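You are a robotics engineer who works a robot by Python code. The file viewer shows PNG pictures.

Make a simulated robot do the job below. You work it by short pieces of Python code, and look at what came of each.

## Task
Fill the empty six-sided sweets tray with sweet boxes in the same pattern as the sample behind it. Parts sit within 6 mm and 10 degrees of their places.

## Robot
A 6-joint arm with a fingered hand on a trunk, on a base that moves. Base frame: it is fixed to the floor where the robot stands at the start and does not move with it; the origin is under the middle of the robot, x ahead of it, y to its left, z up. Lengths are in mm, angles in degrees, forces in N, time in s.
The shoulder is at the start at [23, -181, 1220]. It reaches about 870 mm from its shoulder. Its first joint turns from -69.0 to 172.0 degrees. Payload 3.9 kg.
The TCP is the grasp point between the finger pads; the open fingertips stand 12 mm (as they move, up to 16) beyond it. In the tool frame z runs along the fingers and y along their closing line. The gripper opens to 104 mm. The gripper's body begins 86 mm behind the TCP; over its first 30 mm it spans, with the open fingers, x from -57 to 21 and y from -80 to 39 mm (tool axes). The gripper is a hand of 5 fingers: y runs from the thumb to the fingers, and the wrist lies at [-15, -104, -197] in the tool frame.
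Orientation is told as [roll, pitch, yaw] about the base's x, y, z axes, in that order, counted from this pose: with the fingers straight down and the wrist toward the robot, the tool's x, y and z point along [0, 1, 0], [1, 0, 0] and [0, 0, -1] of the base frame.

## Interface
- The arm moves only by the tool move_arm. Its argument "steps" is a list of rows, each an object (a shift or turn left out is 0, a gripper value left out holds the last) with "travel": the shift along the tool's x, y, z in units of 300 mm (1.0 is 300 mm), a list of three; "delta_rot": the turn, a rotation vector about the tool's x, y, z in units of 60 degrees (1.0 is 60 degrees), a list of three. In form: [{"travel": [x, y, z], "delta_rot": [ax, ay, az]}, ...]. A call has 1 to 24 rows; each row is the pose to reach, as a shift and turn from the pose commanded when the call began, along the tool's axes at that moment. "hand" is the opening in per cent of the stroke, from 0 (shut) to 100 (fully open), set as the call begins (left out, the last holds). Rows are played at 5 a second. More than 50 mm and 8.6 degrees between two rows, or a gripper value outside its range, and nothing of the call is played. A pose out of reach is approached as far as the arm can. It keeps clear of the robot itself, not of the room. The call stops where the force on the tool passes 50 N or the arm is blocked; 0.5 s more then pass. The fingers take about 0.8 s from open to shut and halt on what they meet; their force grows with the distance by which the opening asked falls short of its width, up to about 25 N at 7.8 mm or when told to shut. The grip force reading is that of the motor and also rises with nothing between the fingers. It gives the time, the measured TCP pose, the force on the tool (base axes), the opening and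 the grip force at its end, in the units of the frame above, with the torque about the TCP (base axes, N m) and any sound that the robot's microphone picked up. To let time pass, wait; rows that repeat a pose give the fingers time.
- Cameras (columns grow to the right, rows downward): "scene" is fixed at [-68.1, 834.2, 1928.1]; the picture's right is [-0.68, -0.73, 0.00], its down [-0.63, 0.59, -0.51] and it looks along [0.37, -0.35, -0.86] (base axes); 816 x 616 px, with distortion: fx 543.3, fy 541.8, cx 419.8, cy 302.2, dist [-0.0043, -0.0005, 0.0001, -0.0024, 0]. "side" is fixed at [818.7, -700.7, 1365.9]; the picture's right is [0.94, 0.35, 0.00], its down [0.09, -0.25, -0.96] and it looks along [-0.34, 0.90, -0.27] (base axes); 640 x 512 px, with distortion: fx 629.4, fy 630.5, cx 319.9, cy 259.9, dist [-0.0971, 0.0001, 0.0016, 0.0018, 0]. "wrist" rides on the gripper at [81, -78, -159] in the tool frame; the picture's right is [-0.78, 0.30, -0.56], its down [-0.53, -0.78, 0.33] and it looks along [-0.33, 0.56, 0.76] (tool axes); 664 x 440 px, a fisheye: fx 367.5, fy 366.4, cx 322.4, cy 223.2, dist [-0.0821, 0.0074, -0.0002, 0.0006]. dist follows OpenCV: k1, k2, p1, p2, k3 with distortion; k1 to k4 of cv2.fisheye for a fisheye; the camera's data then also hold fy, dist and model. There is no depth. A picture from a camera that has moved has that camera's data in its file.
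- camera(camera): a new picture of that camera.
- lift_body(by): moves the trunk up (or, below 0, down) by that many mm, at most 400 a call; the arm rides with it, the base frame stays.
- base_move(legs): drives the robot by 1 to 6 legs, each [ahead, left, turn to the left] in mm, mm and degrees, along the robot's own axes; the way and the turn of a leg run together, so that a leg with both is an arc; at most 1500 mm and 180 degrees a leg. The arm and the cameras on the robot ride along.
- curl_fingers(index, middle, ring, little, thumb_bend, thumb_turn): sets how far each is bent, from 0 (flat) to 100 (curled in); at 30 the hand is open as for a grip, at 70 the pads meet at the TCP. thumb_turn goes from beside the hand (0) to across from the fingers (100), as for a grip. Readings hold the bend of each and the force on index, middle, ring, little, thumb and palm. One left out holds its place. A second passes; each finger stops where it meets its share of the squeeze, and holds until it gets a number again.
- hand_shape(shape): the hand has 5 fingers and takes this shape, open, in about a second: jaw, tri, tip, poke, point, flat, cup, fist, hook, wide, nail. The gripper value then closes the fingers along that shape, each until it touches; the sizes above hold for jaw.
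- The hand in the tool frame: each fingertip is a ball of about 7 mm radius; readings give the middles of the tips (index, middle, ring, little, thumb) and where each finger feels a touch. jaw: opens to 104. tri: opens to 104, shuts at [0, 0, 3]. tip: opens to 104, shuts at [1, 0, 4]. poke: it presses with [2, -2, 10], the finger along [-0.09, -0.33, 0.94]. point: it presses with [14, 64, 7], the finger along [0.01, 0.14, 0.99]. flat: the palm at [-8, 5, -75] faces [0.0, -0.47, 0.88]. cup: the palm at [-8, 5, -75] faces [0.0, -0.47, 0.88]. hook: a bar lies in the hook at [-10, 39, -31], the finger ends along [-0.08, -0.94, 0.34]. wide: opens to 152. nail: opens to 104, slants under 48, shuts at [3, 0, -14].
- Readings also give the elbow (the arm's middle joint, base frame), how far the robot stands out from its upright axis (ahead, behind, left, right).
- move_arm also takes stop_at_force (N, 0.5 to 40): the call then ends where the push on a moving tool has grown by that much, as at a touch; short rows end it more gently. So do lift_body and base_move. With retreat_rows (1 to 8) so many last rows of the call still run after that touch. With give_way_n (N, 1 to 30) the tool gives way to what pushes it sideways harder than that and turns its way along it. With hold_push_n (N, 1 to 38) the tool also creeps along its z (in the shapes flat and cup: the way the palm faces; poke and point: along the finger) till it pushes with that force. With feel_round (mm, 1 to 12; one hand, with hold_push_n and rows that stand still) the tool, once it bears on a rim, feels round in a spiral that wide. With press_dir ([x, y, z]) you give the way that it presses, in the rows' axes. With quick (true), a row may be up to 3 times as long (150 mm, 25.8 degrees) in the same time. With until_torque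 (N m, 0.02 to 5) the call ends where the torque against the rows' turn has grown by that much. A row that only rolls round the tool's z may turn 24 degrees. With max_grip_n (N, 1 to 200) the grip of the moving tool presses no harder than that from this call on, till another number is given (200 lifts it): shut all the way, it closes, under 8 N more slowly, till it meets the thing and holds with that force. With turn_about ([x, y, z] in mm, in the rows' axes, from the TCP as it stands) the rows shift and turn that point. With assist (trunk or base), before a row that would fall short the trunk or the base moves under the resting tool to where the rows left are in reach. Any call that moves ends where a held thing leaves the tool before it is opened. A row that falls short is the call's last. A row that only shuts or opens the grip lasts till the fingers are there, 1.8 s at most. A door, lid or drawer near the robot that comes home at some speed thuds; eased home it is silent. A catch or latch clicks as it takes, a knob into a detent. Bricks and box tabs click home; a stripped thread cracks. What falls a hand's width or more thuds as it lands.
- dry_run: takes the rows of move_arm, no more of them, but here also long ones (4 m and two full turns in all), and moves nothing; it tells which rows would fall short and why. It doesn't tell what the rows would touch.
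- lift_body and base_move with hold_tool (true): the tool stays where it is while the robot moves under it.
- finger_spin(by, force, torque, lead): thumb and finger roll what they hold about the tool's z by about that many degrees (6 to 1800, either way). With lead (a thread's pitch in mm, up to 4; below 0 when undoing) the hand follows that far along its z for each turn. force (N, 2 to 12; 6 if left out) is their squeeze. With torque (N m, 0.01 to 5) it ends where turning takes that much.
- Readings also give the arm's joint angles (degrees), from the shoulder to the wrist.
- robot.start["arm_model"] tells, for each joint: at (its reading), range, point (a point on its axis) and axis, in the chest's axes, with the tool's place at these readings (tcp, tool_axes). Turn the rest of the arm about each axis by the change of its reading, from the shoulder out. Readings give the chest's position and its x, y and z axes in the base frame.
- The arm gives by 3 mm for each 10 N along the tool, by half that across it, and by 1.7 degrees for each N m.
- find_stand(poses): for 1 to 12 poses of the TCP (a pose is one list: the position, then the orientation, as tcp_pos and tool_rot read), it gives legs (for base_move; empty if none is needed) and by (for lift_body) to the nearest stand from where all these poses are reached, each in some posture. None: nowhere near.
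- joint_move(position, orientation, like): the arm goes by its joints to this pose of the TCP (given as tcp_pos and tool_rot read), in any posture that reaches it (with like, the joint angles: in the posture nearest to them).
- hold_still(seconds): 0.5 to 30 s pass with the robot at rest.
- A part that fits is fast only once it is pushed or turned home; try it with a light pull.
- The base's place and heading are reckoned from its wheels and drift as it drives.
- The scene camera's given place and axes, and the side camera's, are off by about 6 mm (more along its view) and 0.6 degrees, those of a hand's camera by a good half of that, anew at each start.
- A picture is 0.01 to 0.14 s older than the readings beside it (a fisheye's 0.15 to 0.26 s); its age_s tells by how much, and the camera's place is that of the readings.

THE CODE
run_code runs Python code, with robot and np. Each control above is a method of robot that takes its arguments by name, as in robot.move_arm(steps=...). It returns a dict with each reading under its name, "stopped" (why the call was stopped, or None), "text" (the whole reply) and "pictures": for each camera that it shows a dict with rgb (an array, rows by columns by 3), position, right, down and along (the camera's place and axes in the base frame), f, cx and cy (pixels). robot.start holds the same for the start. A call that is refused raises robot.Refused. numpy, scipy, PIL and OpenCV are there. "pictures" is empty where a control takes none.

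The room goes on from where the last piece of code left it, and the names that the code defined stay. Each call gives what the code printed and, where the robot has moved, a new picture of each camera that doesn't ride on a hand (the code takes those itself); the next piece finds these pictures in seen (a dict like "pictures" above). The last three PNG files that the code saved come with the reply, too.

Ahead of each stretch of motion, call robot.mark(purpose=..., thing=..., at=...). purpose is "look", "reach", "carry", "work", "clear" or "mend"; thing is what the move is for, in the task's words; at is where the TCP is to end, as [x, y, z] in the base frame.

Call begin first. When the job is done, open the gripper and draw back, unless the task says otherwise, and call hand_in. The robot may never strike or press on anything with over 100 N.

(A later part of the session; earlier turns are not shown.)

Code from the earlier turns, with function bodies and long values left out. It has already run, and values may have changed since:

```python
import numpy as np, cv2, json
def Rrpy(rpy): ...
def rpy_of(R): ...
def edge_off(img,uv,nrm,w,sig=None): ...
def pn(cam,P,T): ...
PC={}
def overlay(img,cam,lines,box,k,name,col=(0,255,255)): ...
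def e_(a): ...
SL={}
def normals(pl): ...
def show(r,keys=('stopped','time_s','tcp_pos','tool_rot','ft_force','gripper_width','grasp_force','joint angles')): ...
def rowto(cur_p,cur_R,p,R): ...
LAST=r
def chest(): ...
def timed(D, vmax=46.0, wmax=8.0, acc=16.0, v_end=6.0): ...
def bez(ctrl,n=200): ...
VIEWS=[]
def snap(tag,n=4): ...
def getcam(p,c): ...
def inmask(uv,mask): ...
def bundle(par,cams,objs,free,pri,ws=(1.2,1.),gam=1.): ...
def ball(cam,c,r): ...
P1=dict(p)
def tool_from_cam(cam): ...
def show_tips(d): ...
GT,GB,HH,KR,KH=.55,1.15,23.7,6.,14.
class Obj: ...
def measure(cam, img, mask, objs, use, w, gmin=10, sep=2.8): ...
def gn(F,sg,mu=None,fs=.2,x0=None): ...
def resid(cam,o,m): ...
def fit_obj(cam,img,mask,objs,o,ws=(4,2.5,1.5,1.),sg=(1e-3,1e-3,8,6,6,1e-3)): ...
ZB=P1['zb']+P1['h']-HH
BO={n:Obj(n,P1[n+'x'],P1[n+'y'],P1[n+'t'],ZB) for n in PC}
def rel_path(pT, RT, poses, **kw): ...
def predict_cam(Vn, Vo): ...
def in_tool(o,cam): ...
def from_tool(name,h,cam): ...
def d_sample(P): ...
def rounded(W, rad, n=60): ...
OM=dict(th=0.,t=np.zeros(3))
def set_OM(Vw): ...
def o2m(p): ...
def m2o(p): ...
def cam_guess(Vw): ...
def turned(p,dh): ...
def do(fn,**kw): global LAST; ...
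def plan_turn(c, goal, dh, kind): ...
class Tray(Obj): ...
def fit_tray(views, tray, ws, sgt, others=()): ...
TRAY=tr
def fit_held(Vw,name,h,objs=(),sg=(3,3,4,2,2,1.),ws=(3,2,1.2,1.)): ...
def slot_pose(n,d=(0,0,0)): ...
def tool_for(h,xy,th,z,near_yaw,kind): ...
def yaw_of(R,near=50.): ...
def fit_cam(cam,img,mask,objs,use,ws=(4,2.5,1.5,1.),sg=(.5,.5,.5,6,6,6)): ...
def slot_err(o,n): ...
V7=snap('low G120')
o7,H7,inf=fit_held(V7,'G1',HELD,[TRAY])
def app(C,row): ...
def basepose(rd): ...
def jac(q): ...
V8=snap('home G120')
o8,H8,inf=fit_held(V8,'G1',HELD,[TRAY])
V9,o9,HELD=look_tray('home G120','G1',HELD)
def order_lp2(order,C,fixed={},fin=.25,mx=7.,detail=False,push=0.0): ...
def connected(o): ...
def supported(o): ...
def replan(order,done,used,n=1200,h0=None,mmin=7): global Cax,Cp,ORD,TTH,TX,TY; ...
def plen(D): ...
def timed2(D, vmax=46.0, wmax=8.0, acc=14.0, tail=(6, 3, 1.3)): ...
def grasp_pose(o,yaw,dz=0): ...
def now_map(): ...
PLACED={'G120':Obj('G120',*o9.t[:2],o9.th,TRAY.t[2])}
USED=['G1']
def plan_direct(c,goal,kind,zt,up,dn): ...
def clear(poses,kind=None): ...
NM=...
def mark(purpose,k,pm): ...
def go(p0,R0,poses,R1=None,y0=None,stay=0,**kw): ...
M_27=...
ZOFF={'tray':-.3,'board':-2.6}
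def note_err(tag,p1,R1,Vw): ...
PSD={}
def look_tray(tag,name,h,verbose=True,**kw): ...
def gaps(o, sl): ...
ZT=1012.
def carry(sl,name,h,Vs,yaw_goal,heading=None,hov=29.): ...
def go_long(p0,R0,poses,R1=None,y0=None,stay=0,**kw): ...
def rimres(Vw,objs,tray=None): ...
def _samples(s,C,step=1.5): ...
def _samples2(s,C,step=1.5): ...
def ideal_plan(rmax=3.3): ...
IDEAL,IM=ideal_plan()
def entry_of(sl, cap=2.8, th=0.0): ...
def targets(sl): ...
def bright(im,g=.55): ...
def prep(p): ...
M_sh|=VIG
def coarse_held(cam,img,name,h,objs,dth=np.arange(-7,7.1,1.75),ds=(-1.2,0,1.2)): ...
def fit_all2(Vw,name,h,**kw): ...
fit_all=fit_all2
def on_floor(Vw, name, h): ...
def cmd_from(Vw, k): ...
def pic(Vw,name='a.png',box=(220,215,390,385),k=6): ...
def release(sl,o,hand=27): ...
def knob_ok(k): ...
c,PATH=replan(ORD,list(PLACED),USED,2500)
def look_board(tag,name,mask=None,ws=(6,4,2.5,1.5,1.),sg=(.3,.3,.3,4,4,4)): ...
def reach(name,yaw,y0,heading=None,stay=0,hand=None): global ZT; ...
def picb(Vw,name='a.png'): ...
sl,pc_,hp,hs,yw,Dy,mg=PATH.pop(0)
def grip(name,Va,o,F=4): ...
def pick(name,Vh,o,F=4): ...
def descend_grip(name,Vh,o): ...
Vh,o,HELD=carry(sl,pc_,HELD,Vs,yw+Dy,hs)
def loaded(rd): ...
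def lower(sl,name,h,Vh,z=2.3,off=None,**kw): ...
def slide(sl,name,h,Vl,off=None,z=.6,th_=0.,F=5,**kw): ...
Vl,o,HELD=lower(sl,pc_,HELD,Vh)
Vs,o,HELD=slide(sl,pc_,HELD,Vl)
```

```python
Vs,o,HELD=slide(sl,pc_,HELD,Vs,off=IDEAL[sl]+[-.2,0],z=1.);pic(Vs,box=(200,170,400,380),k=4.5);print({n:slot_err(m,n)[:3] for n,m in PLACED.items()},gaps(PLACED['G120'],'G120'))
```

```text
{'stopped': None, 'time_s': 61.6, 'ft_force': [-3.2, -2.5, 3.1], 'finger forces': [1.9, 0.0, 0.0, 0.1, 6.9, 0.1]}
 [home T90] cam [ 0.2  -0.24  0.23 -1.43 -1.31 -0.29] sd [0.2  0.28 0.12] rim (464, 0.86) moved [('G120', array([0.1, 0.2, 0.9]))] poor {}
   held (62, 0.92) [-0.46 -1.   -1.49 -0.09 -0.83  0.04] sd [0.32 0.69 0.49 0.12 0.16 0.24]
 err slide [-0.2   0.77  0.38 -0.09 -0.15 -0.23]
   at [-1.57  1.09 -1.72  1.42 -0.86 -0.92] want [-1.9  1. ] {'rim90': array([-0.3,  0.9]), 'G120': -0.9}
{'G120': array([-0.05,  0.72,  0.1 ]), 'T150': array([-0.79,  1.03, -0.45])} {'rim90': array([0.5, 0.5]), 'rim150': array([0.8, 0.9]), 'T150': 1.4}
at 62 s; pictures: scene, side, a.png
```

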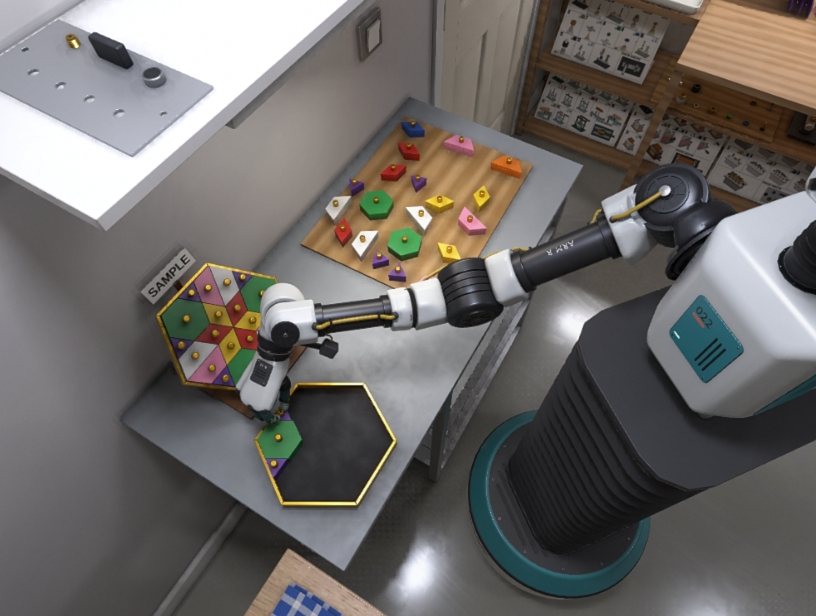

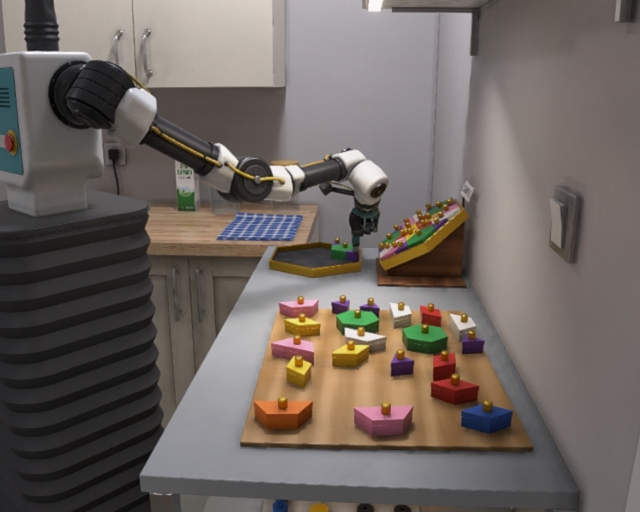

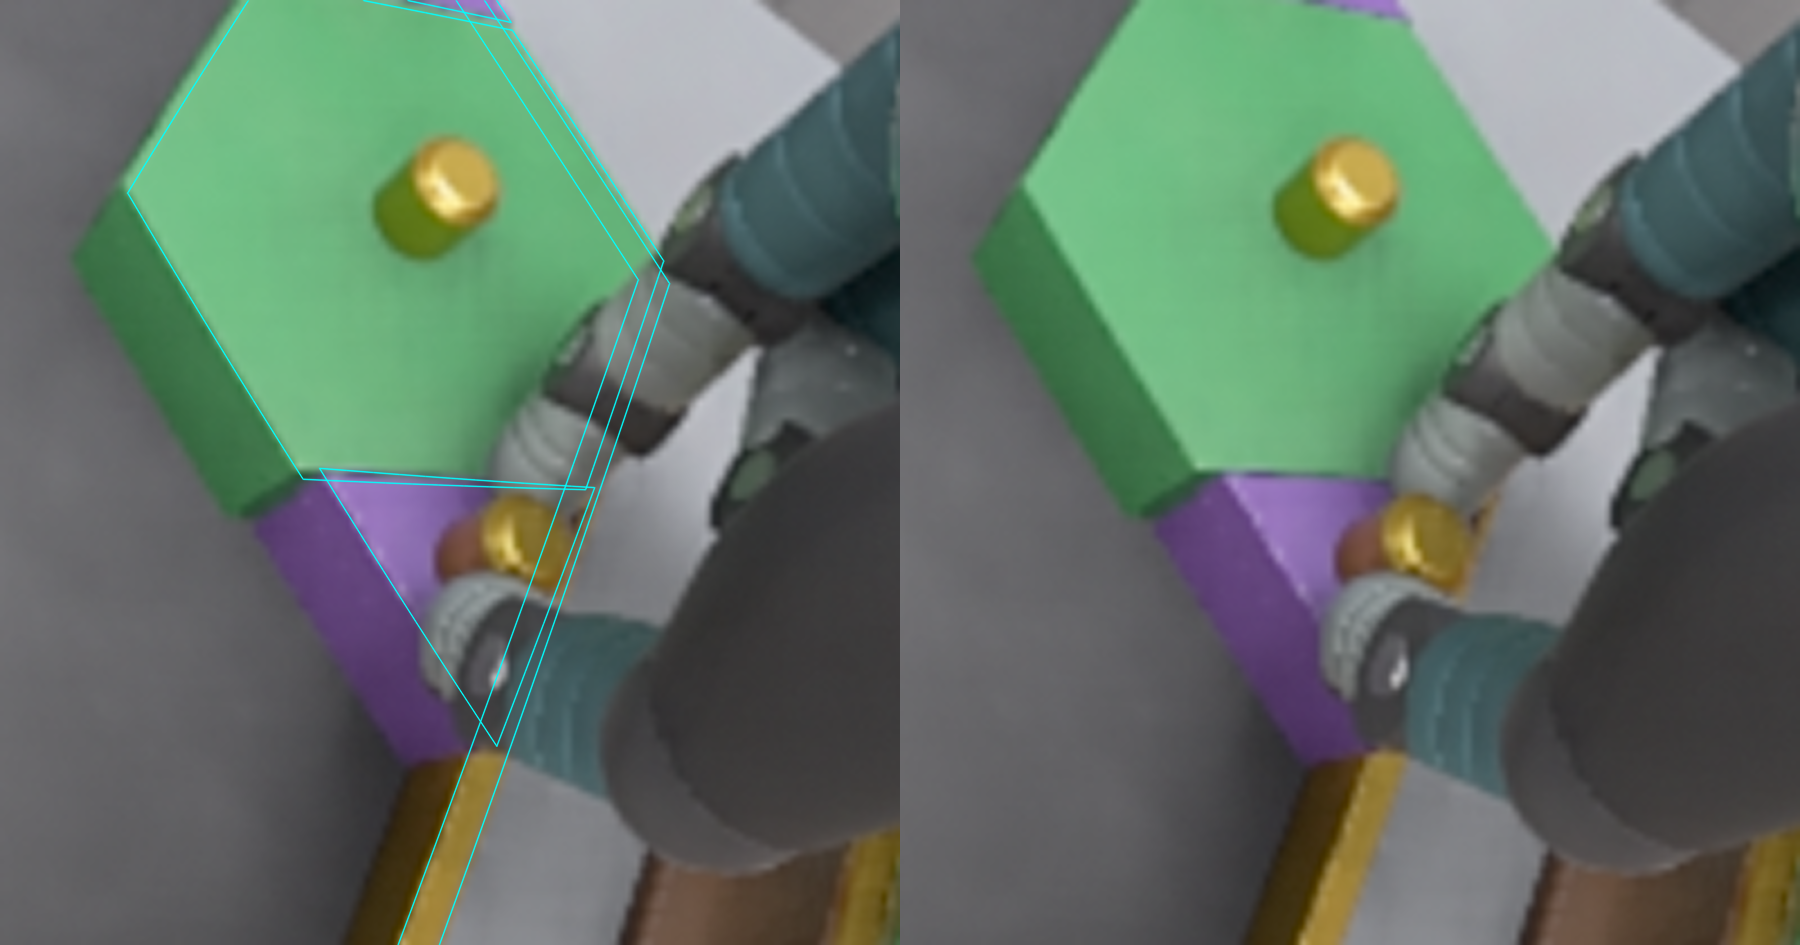

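```python
KP=dict(r=6.,rc=2.,h=14.,rb=6.)
def knob_samples(c,step=18):
    v=c-[0,0,HH+7];a0=np.degrees(np.arctan2(v[1],v[0]));t=np.hypot(*v[:2])/v[2];out=[]
    if t>.22:
        for a in a0+np.arange(-72,73,step): e=e_(a);out.append(np.r_[e*KP['rb'],HH,-e[1],e[0],0,4,0,t])
    for a in a0+180+np.arange(-81,82,step):
        e=e_(a);b=np.arctan(-(e@v[:2])/v[2]);out.append(np.r_[e*(KP['r']-KP['rc']+KP['rc']*np.cos(b)),HH+KP['h']-KP['rc']+KP['rc']*np.sin(b),-e[1],e[0],0,5,0,t])
    return np.array(out)
def _samples3(s,C,step=1.5):
    c=s.l(C);out=[]
    for ty,pl,z in((0,s.top(),HH),(1,s.bot(),0.)):
        N=normals(pl);fr_=((c[:2]-pl)*N).sum(1)/(c[2]-z)
        for i in range(len(pl)):
            a,b=pl[i],pl[(i+1)%len(pl)];L=np.linalg.norm(b-a);fr=fr_[i]
            if ty and fr*fr_[i-1]<0 and min(abs(fr),abs(fr_[i-1]))>.04 and max(fr,fr_[i-1])>.15:
                for zz in np.arange(2.5,12,1.5): out.append(np.r_[a,zz,0,0,1,3,i,fr][None])
            if ty==1 and fr<.11: continue
            if ty==0 and .04<fr<.09: continue
            f=np.linspace(2.5/L,1-2.5/L,int(L/step))[:,None];out.append(np.c_[a+(b-a)*f,np.tile(np.r_[z,(b-a)/L,0,ty,i,fr],(len(f),1))])
    if not getattr(s,'noknob',0): out.append(knob_samples(c))
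    return np.concatenate(out)
Obj.samples=_samples3
from scipy.spatial import cKDTree
def measure(cam,img,mask,objs,use,w,gmin=10,sep=2.8):
    al=[]
    for o in objs:
        S=o.samples(cam.t);P=o.w(S[:,:3]);uv=cam.proj(P);v=inmask(uv,mask) if mask is not None else np.ones(len(P),bool)
        if not v.any(): continue
        S=S[v];P=P[v];v=np.ones(len(P),bool);kn=(S[:,6]>=4)&(o.k!='#')
        for m in objs:
            if m is o: v&=~m.hides(cam.t,P,True)|kn
            elif m.k=='#' or o.k=='#' or np.linalg.norm(m.t[:2]-o.t[:2])<(170 if abs(m.t[2]-o.t[2])>3 else 110): v&=~m.hides(cam.t,P,False)
        if v.any(): al.append((o,S[v])+pn(cam,P[v],S[v,3:6]@o.R.T))
    out={}
    for o,S,uv,nr in al:
        if o.name not in use: continue
        v=np.ones(len(S),bool);ot=[a[2] for a in al if a[0] is not o]
        if ot and sep: v=(cKDTree(np.concatenate(ot)).query(uv)[0]>sep+.6)
        kn=(S[:,6]>=4)&(o.k!='#')
        if kn.any() and (~kn).any() and sep: v[kn]&=cKDTree(uv[~kn]).query(uv[kn])[0]>sep
        off,g=edge_off(img,uv,nr,w);n0=v.sum();v&=g>gmin
        if v.any(): out[o.name]=dict(S=S[v],uv=(uv+off[:,None]*nr)[v],nr=nr[v],n0=n0,g=g[v])
    return out
def type_res(cam,o,m):
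    S=m['S'];P=o.w(S[:,:3]);rr=resid(cam,o,m);N=np.where(S[:,6:7]==3,np.c_[S[:,:2],0*S[:,0]]/np.linalg.norm(S[:,:2],axis=1,keepdims=True),np.cross(S[:,3:6],[0,0,1]))@o.R.T
    k=((cam.proj(P+N)-cam.proj(P))*m['nr']).sum(1);return -rr/k
acc={}
for v in [x for x in VIEWS if x['tag'] in('hover T1','at T1','hoverG1','atG1','hover T4')]:
    objs=[Obj(n,P1[n+'x'],P1[n+'y'],P1[n+'t'],ZB) for n in PC if n!='G1' and (n!='T4' or 'T1' not in v['tag'])];img=prep(v['pic'])
    for ob in objs:
        if np.linalg.norm(ob.t-v['cam'].t)>330 or not inmask(v['cam'].proj(ob.t+[0,0,30])[None],M_27)[0]: continue
        ob.noknob=1;o2=fit_obj(v['cam'],img,M_27,objs,ob,ws=(1.5,1))[0];m=measure(v['cam'],img,M_27,[o2],[o2.name],1.5)[o2.name];mm=type_res(v['cam'],o2,m);S=m['S']
        for ty in(0,1,3,4,5):
            for nm,k in (('',S[:,6]==ty),) if ty else (('front',(S[:,6]==0)&(S[:,8]>0)),('back',(S[:,6]==0)&(S[:,8]<0))):
                if k.sum()>3: acc.setdefault((ty,nm),{}).setdefault(ob.k,[]).append(np.median(mm[k]))
for k,d in acc.items(): print(k,{a:(round(float(np.median(b)),2),round(float(np.std(b)),2),len(b)) for a,b in d.items()})
```

```text
(0, 'front') {'R': (0.07, 0.13, 5), 'T': (0.07, 0.05, 5), 'Y': (0.12, 0.09, 6), 'G': (0.01, 0.01, 2), 'W': (0.09, 0.01, 2), 'o': (-0.08, 0.0, 2), 'P': (0.1, 0.0, 2)}
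(0, 'back') {'R': (-0.14, 0.07, 5), 'T': (-0.04, 0.05, 5), 'Y': (0.04, 0.06, 6), 'G': (-0.14, 0.04, 2), 'W': (0.04, 0.03, 2), 'P': (-0.02, 0.02, 3), 'o': (-0.03, 0.02, 2)}
(1, '') {'R': (-0.25, 0.16, 5), 'T': (-0.13, 0.05, 5), 'G': (-0.08, 0.02, 2), 'W': (0.02, 0.04, 2), 'o': (0.09, 0.0, 2), 'Y': (-0.13, 0.02, 4), 'P': (-0.13, 0.01, 2)}
(3, '') {'R': (0.08, 0.07, 5), 'T': (-0.06, 0.05, 5), 'G': (0.07, 0.11, 2), 'Y': (-0.08, 0.02, 4), 'P': (-0.13, 0.0, 2), 'o': (0.32, 0.0, 1)}
(4, '') {'R': (-0.25, 0.2, 5), 'T': (-0.01, 0.11, 5), 'Y': (-0.02, 0.2, 6), 'G': (-0.05, 0.02, 2), 'W': (0.02, 0.14, 2), 'P': (-0.18, 0.32, 3), 'o': (0.14, 0.05, 2)}
(5, '') {'R': (-0.04, 0.32, 5), 'T': (-0.1, 0.22, 5), 'Y': (-0.04, 0.31, 6), 'G': (-0.15, 0.0, 2), 'W': (0.03, 0.13, 2), 'P': (0.14, 0.04, 3), 'o': (0.53, 0.03, 2)}
at 62 s; pictures: none, as the robot has not moved
```

```python
GB=1.25
def tray_bundle(views,objs_of,static,tray,ws=(1.5,1.2,1.)):
    names_=list(static);nv=len(views);x=np.zeros(3+3*len(names_)+6*nv);sg=np.r_[[1.5,1,1.5],[2,1,1]*len(names_),[.3,.3,.3,2,2,2]*nv];o0=3+3*len(names_)
    def build(x):
        tr=Tray(*tray.t[:2],tray.th,tray.t[2],tray.ap+x[0],tray.tw+x[1],tray.hr+x[2],tray.hb)
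        return tr,{n:static[n].moved(np.r_[0,0,x[3+3*i:6+3*i],0]) for i,n in enumerate(names_)},[v['cam'].adj(x[o0+6*i:o0+6*i+6]) for i,v in enumerate(views)]
    for w in ws:
        tr,S_,cs=build(x);Ms=[]
        for v,c in zip(views,cs):
            st=[S_[n] for n in objs_of(v)];ex=[v['held']] if 'held' in v else []
            Ms.append(measure(c,prep(v['pic']),M_sh if 'held' in v or 'turned' in v['tag'] else M_27,[tr]+st+ex,['#']+[o.name for o in st],w,gmin=7))
        def F(x):
            tr,S_,cs=build(x);out=[]
            for c,M in zip(cs,Ms):
                P=np.concatenate([tr.pts(m['S']) if n=='#' else S_[n].w(m['S'][:,:3]) for n,m in M.items()])
                out.append(((c.proj(P)-np.concatenate([m['uv'] for m in M.values()]))*np.concatenate([m['nr'] for m in M.values()])).sum(1))
            return np.concatenate(out)
        x,r,sd=gn(F,sg,fs=.25,x0=x)
    return build(x),x,r,sd
vs=[v for v in VIEWS if v['tag'] in('hover T150','low T150','home T150','open T150','hover T90','low T90')]
st={'G120':vs[-1]['placed']['G120'],'T150':vs[-1]['placed']['T150']}
(tr,S_,cs),x,r,sd=tray_bundle(vs,lambda v:['G120'] if 'held' in v and 'T150' in v['tag'] else ['G120','T150'],st,TRAY)
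print(tr.vec().round(2),sd[:3].round(2),np.median(abs(r)),[slot_err(S_[n],n)[:3] for n in S_])
for v,c in zip(vs,cs):
    p,R=tool_from_cam(c);print(v['tag'],(p-tool_from_cam(v['cam'])[0]).round(2),'z-read',round(p[2]-v['read']['tcp_pos'][2],1),(rpy_of(R)-v['read']['tool_rot']).round(2))
```

```text
[260.13 762.48 -73.09 916.92 109.65   5.04  15.8    7.23] [0.07 0.02 0.05] 0.21237479064044282 [array([ 2.17,  0.5 , -0.5 ]), array([-0.2 ,  0.94, -0.32])]
hover T150 [ 0.23  0.17 -0.78] z-read 0.9 [-0.05  0.17 -0.11]
low T150 [ 0.4   0.18 -1.08] z-read -2.0 [-0.04  0.31 -0.09]
home T150 [ 0.34  0.19 -1.09] z-read -1.7 [-0.42  0.36 -0.05]
home T150 [ 0.14  0.14 -0.95] z-read -1.6 [-0.23  0.36 -0.63]
open T150 [ 0.05  0.09 -0.81] z-read -2.2 [-0.13  0.36 -0.09]
hover T90 [-0.1   0.09 -0.68] z-read -1.1 [-0.1   0.12 -0.37]
low T90 [ 0.    0.01 -0.83] z-read -1.4 [-0.12 -0.07 -0.44]
at 62 s; pictures: none, as the robot has not moved
```

```python
TRAY=tr;ZOFF['tray']=-1.5
keep=dict(PLACED);keepsd=dict(PSD)
def hshut(n): v=[v for v in VIEWS if v['tag']=='shut '+n][0];return in_tool(v['box'],v['cam'])
PLACED.clear()
for v,h in((V7,H7),(V8,H8),(V9,in_tool(o9,V9['cam']))):
    h=(np.r_[h[0][:2],37.7],h[1]);cam,D,x,sd,q=fit_all(v,'G1',h,c0=v['cam'],sgh=(2,2,3,1,1,.1));print(v['tag'],slot_err(D['G1'],'G120'),v['read']['ft_force'],q)
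PLACED.update(S_);PSD.update(G120=1.,T150=.3);h=hshut('T1')
for v in [v for v in VIEWS if v['tag'] in('low T90','home T90')]:
    hh=in_tool(v['held'],v['cam']);hh=(hh[0]+[-.4,.4,0],hh[1]);hh[0][2]=h[0][2]
    cam,D,x,sd,q=fit_all(v,'T1',hh,c0=v['cam'],sgh=(2,2,3,1,1,.1));print(v['tag'],slot_err(D['T1'],'T90'),v['read']['ft_force'],q,slot_err(D['G120'],'G120')[:3],slot_err(D['T150'],'T150')[:3]);PLACED.update({n:D[n] for n in PLACED})
Vs['cam']=cam;Vs['held']=o=D['T1'];HELD=in_tool(o,cam);set_OM(Vs);print(gaps(o,sl),gaps(PLACED['G120'],'G120'));pic(Vs,box=(200,170,400,380),k=4.5)
```

```text
low G120 [ 3.89 -4.54  1.87 -0.37 -0.29  0.8 ] [-1.0, -0.5, 0.9] {'#': (334, 0.82), 'G1': (168, 0.83)}
home G120 [ 2.09 -1.92  1.51 -1.39 -0.31  0.62] [-0.7, 0.1, 2.0] {'#': (324, 0.86), 'G1': (181, 0.83)}
home G120 [ 0.55  1.25  0.89 -1.74 -0.97  0.15] [-1.1, -1.4, 3.0] {'#': (311, 0.85), 'G1': (173, 0.75)}
low T90 [ 5.95 -1.83 -1.24  2.64 -1.4  -1.95] [0.4, -0.6, -0.5] {'#': (534, 0.89), 'T1': (57, 0.81), 'G120': (166, 0.91), 'T150': (85, 0.92)} [ 1.66  0.15 -0.4 ] [-0.51  0.73 -0.43]
home T90 [-0.01  1.37 -1.02  0.47 -0.81  0.04] [-0.3, -1.1, 1.0] {'#': (514, 0.88), 'T1': (56, 0.88), 'G120': (102, 0.98), 'T150': (32, 0.78)} [ 0.85 -0.17  0.1 ] [-0.66  0.72 -0.36]
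home T90 [-1.93  1.44 -1.45  0.   -0.78 -0.29] [-3.2, -2.5, 3.1] {'#': (461, 0.87), 'T1': (56, 0.89), 'G120': (102, 1.0), 'T150': (32, 0.75)} [-0.68 -0.92  0.18] [-0.64  0.67 -0.48]
{'rim90': array([-0.8,  0.2]), 'G120': 0.5} {'rim90': array([1.9, 2.1]), 'rim150': array([0.9, 1. ]), 'T150': 0.0}
at 62 s; pictures: a.png
```

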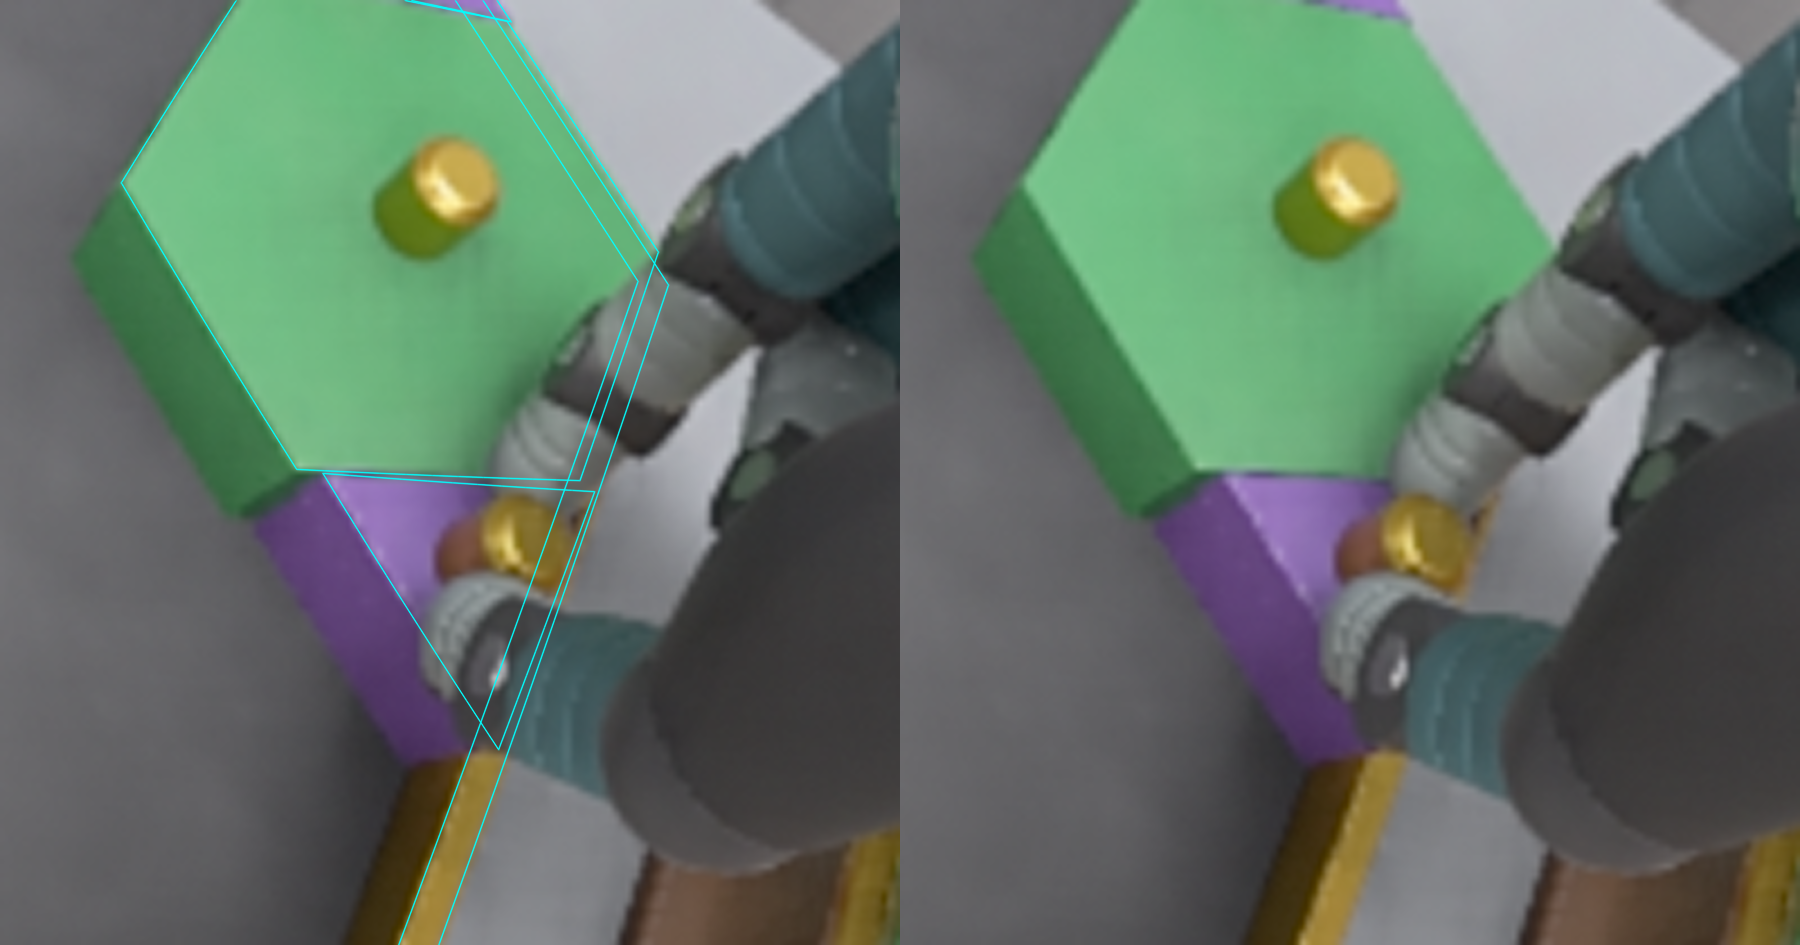

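```python
def settle_in(sl,o):
    c=o.w(np.array([0,0,HH/2]));PLACED[sl]=Obj(sl,c[0],c[1],o.th,TRAY.t[2]);PSD[sl]=1.2
def carry(sl,name,h,Vs,yaw_goal,heading=None,hov=29.):
    tg=targets(sl);print(' targets',{k:np.round(v,1) for k,v in tg.items()})
    xy,th=slot_pose(sl,list(tg['entry'])+[0]);p1,R1,y1=tool_for(h,xy,th,TRAY.t[2]+hov,yaw_goal,sl[0]);pT,RT=tool_from_cam(Vs['cam'])
    y0=yaw_of(RT,Vs['yaw']);dzo=ZOFF['tray']-OM['t'][2]
    mark('carry',name,p1-[0,0,hov]);BO.pop(name,None);USED.append(name)
    dh=0 if heading is None else heading-LAST['robot x, y, heading'][2]
    OM['t'][2]+=dzo;pT=pT+[0,0,dzo]
    if abs(dh)>2.5:
        D1,arc,D2=plan_turn(m2o(np.r_[pT,y0]),m2o(np.r_[p1,y1]),dh,sl[0]);r=go(pT,RT,timed(o2m(D1),acc=13),y0=y0);assert r['stopped'] is None,r['stopped']
        r=do('base_move',legs=[[0,0,float(dh)]]);assert r['stopped'] is None,r['stopped']
        Vt=snap('turned',4);cam,Dd,x,sd,q=fit_all(Vt,name,h,sgc=(.3,.3,.3,4,4,4),ws=(6,4,2.5,1.5,1.),sgh=(3,3,5,2,2,.15));print(' turned',x[:12].round(1),sd[3:6].round(1),q.get('#'),q.get(name))
        if q.get('#',(0,0))[0]>60 and q['#'][1]>.6: Vt['cam']=cam;set_OM(Vt)
        if q.get(name,(0,0))[1]>.7: h=in_tool(Dd[name],cam);Vt['held']=Dd[name]
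        p1,R1,y1=tool_for(h,xy,th,TRAY.t[2]+hov,yaw_goal,sl[0]);pT,RT=now_map();y0=yaw_of(RT,o2m(arc[-1])[3]);c=np.r_[pT,y0];g=np.r_[p1,y1]
        D=rounded([c,np.r_[g[:2],c[2],y1],g],[(70,max(c[2]-g[2]-14,2))])
    else:
        D=plan_direct(np.r_[pT,y0],np.r_[p1,y1],sl[0],ZT+6,26,14)
    poses=timed2(D,tail=(6,3,1.2,.3));assert clear(poses,sl[0]).min()>8,clear(poses,sl[0])
    r=go_long(pT,RT,poses,R1,y0=y0);show(r,('stopped','time_s','finger forces','joint angles'))
    Vh,o,h=look_tray('hover '+sl,name,h,sgc=(.25,.25,.25,3,3,3),ws=(5,3,2,1.2,1.),sgh=(3,3,4,1.5,1.5,.2));note_err('hover',p1,R1,Vh);Vh['yaw']=y1;print('   at',slot_err(o,sl),gaps(o,sl));return Vh,o,h
def fetch(y0,F=3,stay=1):
    global sl,pc_,HELD,o,Vh,Vs
    sl,pc_,hp,hs,yw,Dy,mg=PATH.pop(0);print('==',sl,pc_,hp,hs,yw,Dy)
    Vh,o=reach(pc_,yw,y0,hp,stay=stay,hand=27)
    if not Vh['ok']: picb(Vh);globals()['TODO']=(yw,Dy,hs);print('CHECK hover');return False
    Vs,o,HELD=pick(pc_,Vh,o,4 if pc_[0]=='G' else F)
    if not Vs['ok']: picb(Vs);globals()['TODO']=(yw,Dy,hs);print('CHECK grip');return False
    Vh,o,HELD=carry(sl,pc_,HELD,Vs,yw+Dy,hs);pic(Vh,box=(170,170,420,440),k=3.6);return True
settle_in(sl,o);fetch(Vs['yaw'])
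```

```text
== W180 W3 68.0 68.0 110.0 -3.0
{'stopped': None, 'time_s': 66.7, 'robot x, y, heading': [-125.1, 277.8, 68.6], 'joint angles': [10.0, 66.6, 0.0, 65.8, 98.7, -74.4, -68.7]}
 [hover W3] cam [-0.17  0.11  0.21  4.77  0.83  0.89] [0.21 0.19 0.11] 0.76 6 box 198 0.9 [ 0.24 -0.1  -0.24]
 err hover [6.67 1.2  1.36 0.19 0.08 0.24]
{'stopped': None, 'time_s': 68.0, 'ft_force': [-0.6, 0.1, 3.5], 'joint angles': [8.7, 64.9, 0.0, 65.8, 97.9, -72.9, -70.0]}
 [at W3] cam [ 0.21 -0.39 -0.42 -3.03  0.1  -0.46] [0.19 0.18 0.11] 0.75 5 box 166 0.87 [-0.1   0.32 -0.01]
 err down [-2.59  0.97  0.05  0.35 -0.12 -0.07]
 rest (tool axes) [-2.4  -1.93  0.05] fix
None 68.8 13.7 [6.8, 0.0, 0.0, 0.0, 0.5, 0.0] [[4.1, 16.0, 12.9], None, None, None, [-0.1, -8.8, 3.1]] [-1.8, 1.7, 7.2]
 [shut W3] cam [-0.17  0.01  0.65 -1.25  0.17  1.02] [0.19 0.17 0.11] 0.75 5 box 164 0.91 [-0.05  0.46 -0.4 ]
 err shut [ 0.27  1.34  0.11 -0.1  -0.22  0.6 ]
 in tool [ 0.31 -3.15 36.52]
CHECK grip
at 69 s; pictures: scene, side, a.png
```

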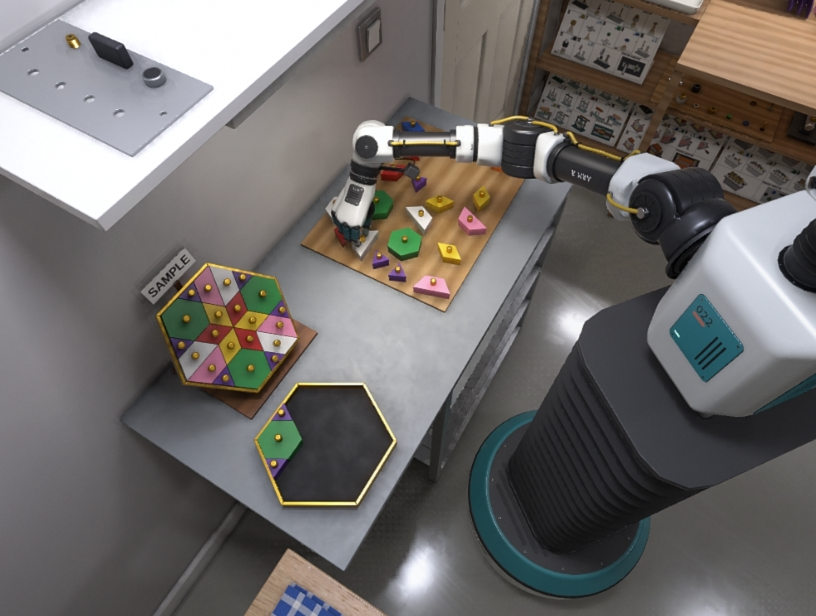

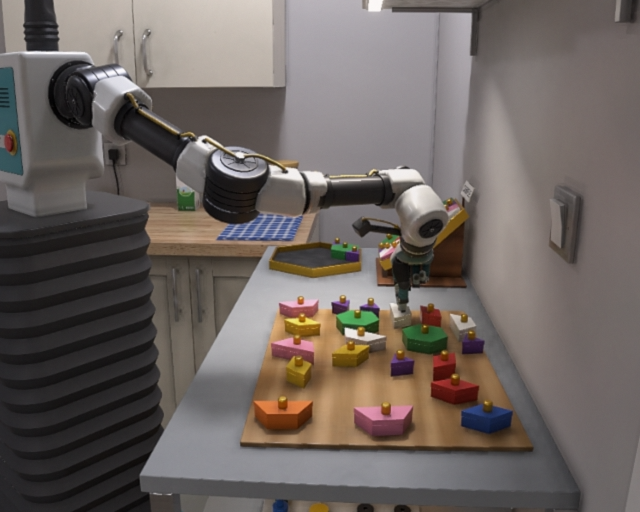

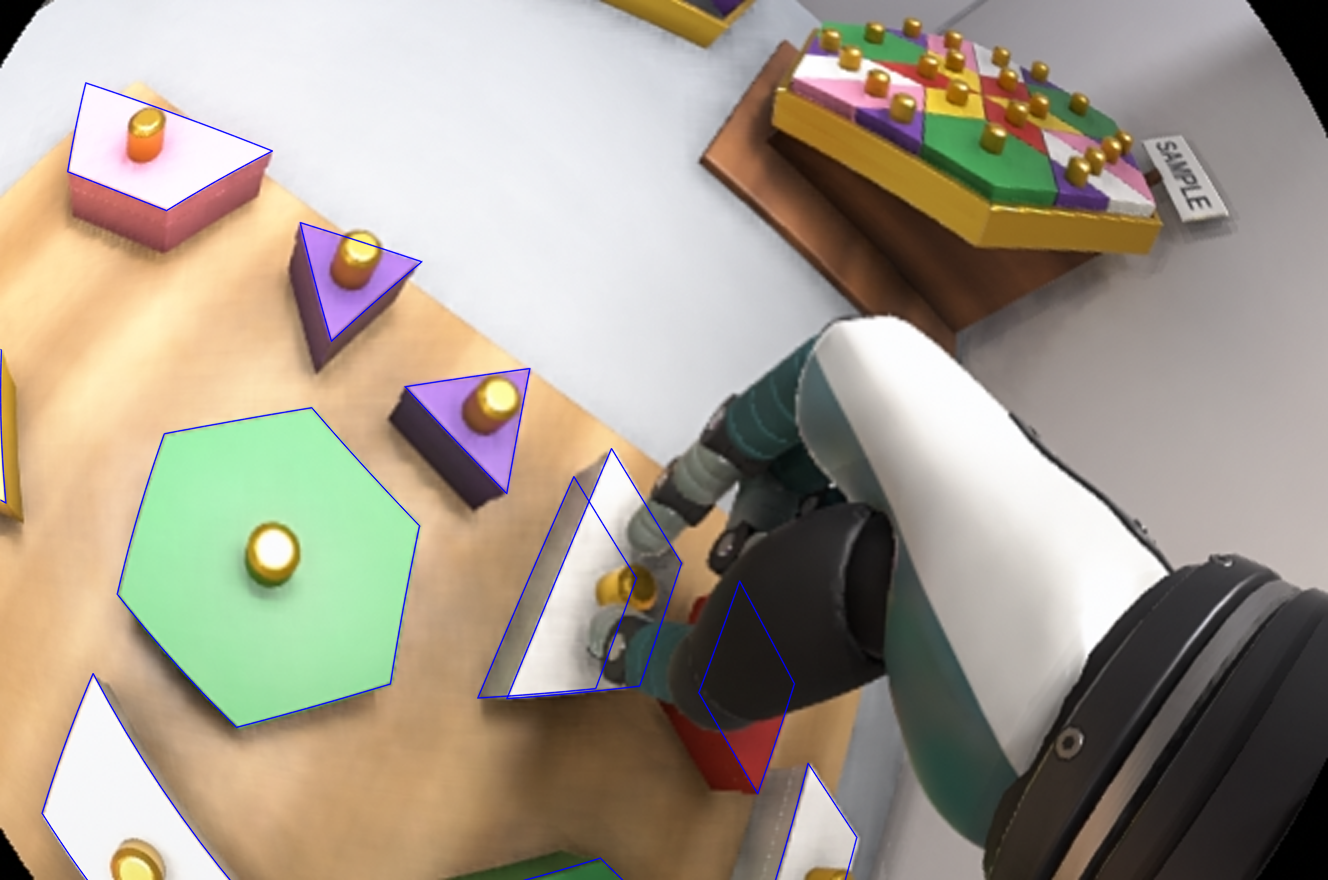

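```python
ZG=14.4
robot.mark(purpose='mend',thing=NM['W'],at=[float(v) for v in np.round(np.array(LAST['tcp_pos'])+[0,0,2])])
row={'travel':[0,-1.6/300,-2.1/300],'delta_rot':[0,0,0]};pT,RT=tool_from_cam(Vs['cam'])
r=do('move_arm',steps=[row]*3,hand=0,max_grip_n=3);print(r['stopped'],r['time_s'],r['gripper_width'],r['finger forces'],r.get('touch'),r['ft_force']);BO[pc_]=o
Vs,o,_,inf=look_board('shut '+pc_,pc_,mask=M_sh,ws=(3,2,1.2,1.),sg=(.2,.2,.2,1.5,1.5,1.5));note_err('shut',*app((pT,RT),row),Vs)
o6,inf=fit_obj(Vs['cam'],prep(Vs['pic']),M_sh,list(BO.values()),o,sg=(3,3,5,3,3,1));print(inf);HELD=in_tool(o,Vs['cam']);print(HELD[0]);Vs['yaw']=110.
overlay(Vs['pic']['rgb'],Vs['cam'],o.lines(),(220,200,390,380),6,'a.png',(0,0,255));
```

```text
None 69.9 5.3 [6.5, 0.0, 0.0, 0.1, 3.5, 0.0] [[3.0, 7.2, 8.7], None, None, None, [-0.6, -9.5, 3.3]] [-0.9, 0.8, 3.4]
 [shut W3] cam [ 0.12 -0.31  0.1   0.22  0.57  0.02] [0.19 0.17 0.1 ] 0.72 5 box 166 0.87 [ 0.23  1.06 -3.  ]
 err shut [ 0.5  -0.51 -1.84 -0.05 -0.05 -0.09]
{'n': 167, 'inl': 0.93, 'med': 0.16, 'd': array([ 0.21, -0.02,  0.06, -0.27, -0.4 ,  1.07]), 'sd': array([0.43, 0.23, 0.16, 0.13, 0.21, 0.49])}
[ 0.67315967 -4.03502392 36.77309072]
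at 70 s; pictures: scene, side, a.png
```

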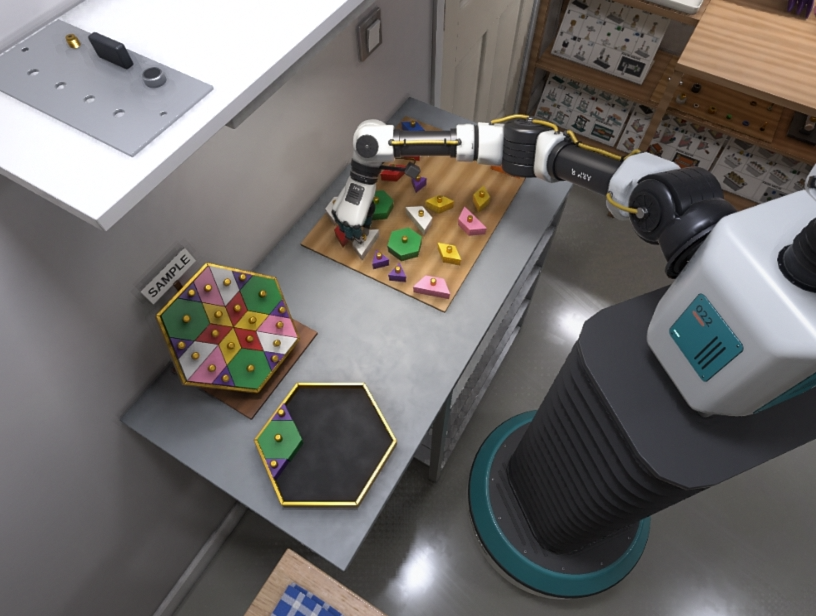

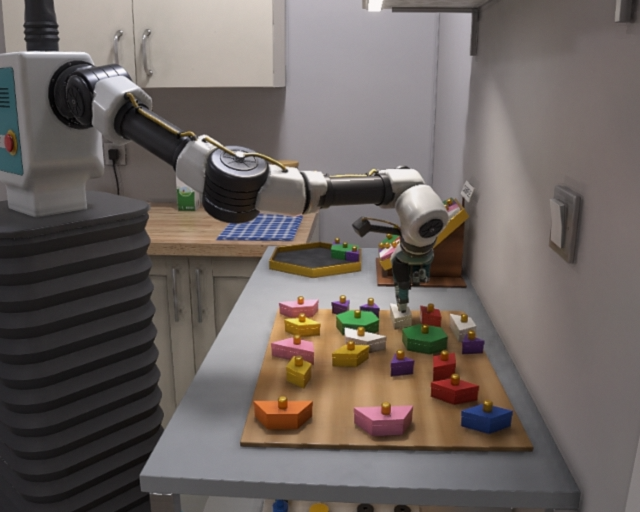

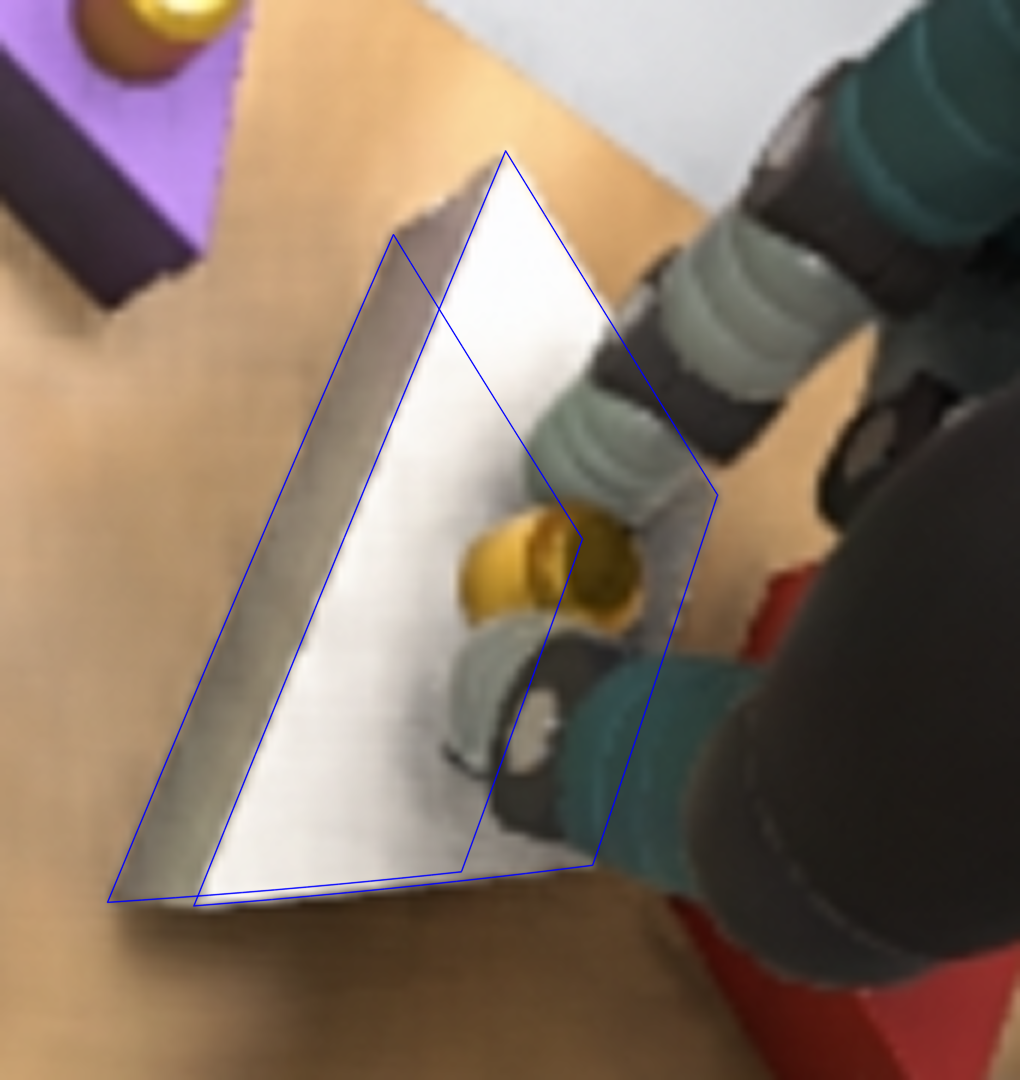

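```python
yw,Dy,hs=TODO
Vh,o,HELD=carry(sl,pc_,HELD,Vs,yw+Dy,hs);pic(Vh,box=(170,170,420,440),k=3.6);print(LAST['touch'],{n:slot_err(m,n)[:3] for n,m in PLACED.items()})
```

```text
targets {'final': array([-0.6,  0.9]), 'entry': array([ 3.1, -2.7]), 'margin': np.float64(2.8)}
{'stopped': None, 'time_s': 74.2, 'finger forces': [3.3, 0.0, 0.0, 0.0, 3.2, 0.0], 'joint angles': [50.2, -2.5, 0.0, 54.1, 20.3, -74.4, -37.3]}
 [hover W180] cam [-0.14 -0.09 -0.2  -2.1  -0.86 -1.74] sd [0.68 0.64 0.5 ] rim (300, 0.7) moved [('G120', array([-0.4, -0.1, -0.7]))] poor {}
   held (162, 0.89) [-0.38 -0.29  1.36  0.24 -0.54  0.04] sd [0.32 0.16 0.13 0.06 0.1  0.19]
 err hover [ 0.38  0.03 -0.75  0.02  0.54 -0.17]
   at [ 3.85 -2.52  1.19 28.28 -0.28  0.34] {'rim150': array([5.5, 6.3]), 'rim210': np.float64(3.6), 'G120': 1.9, 'T150': 3.7}
[[1.2, 3.3, 4.8], None, None, None, [-0.3, -10.5, 2.8]] {'G120': array([-0.04, -1.27, -0.21]), 'T150': array([-0.64,  0.67, -0.48]), 'T90': array([-2.09,  1.38, -1.45])}
at 74 s; pictures: scene, side, a.png
```

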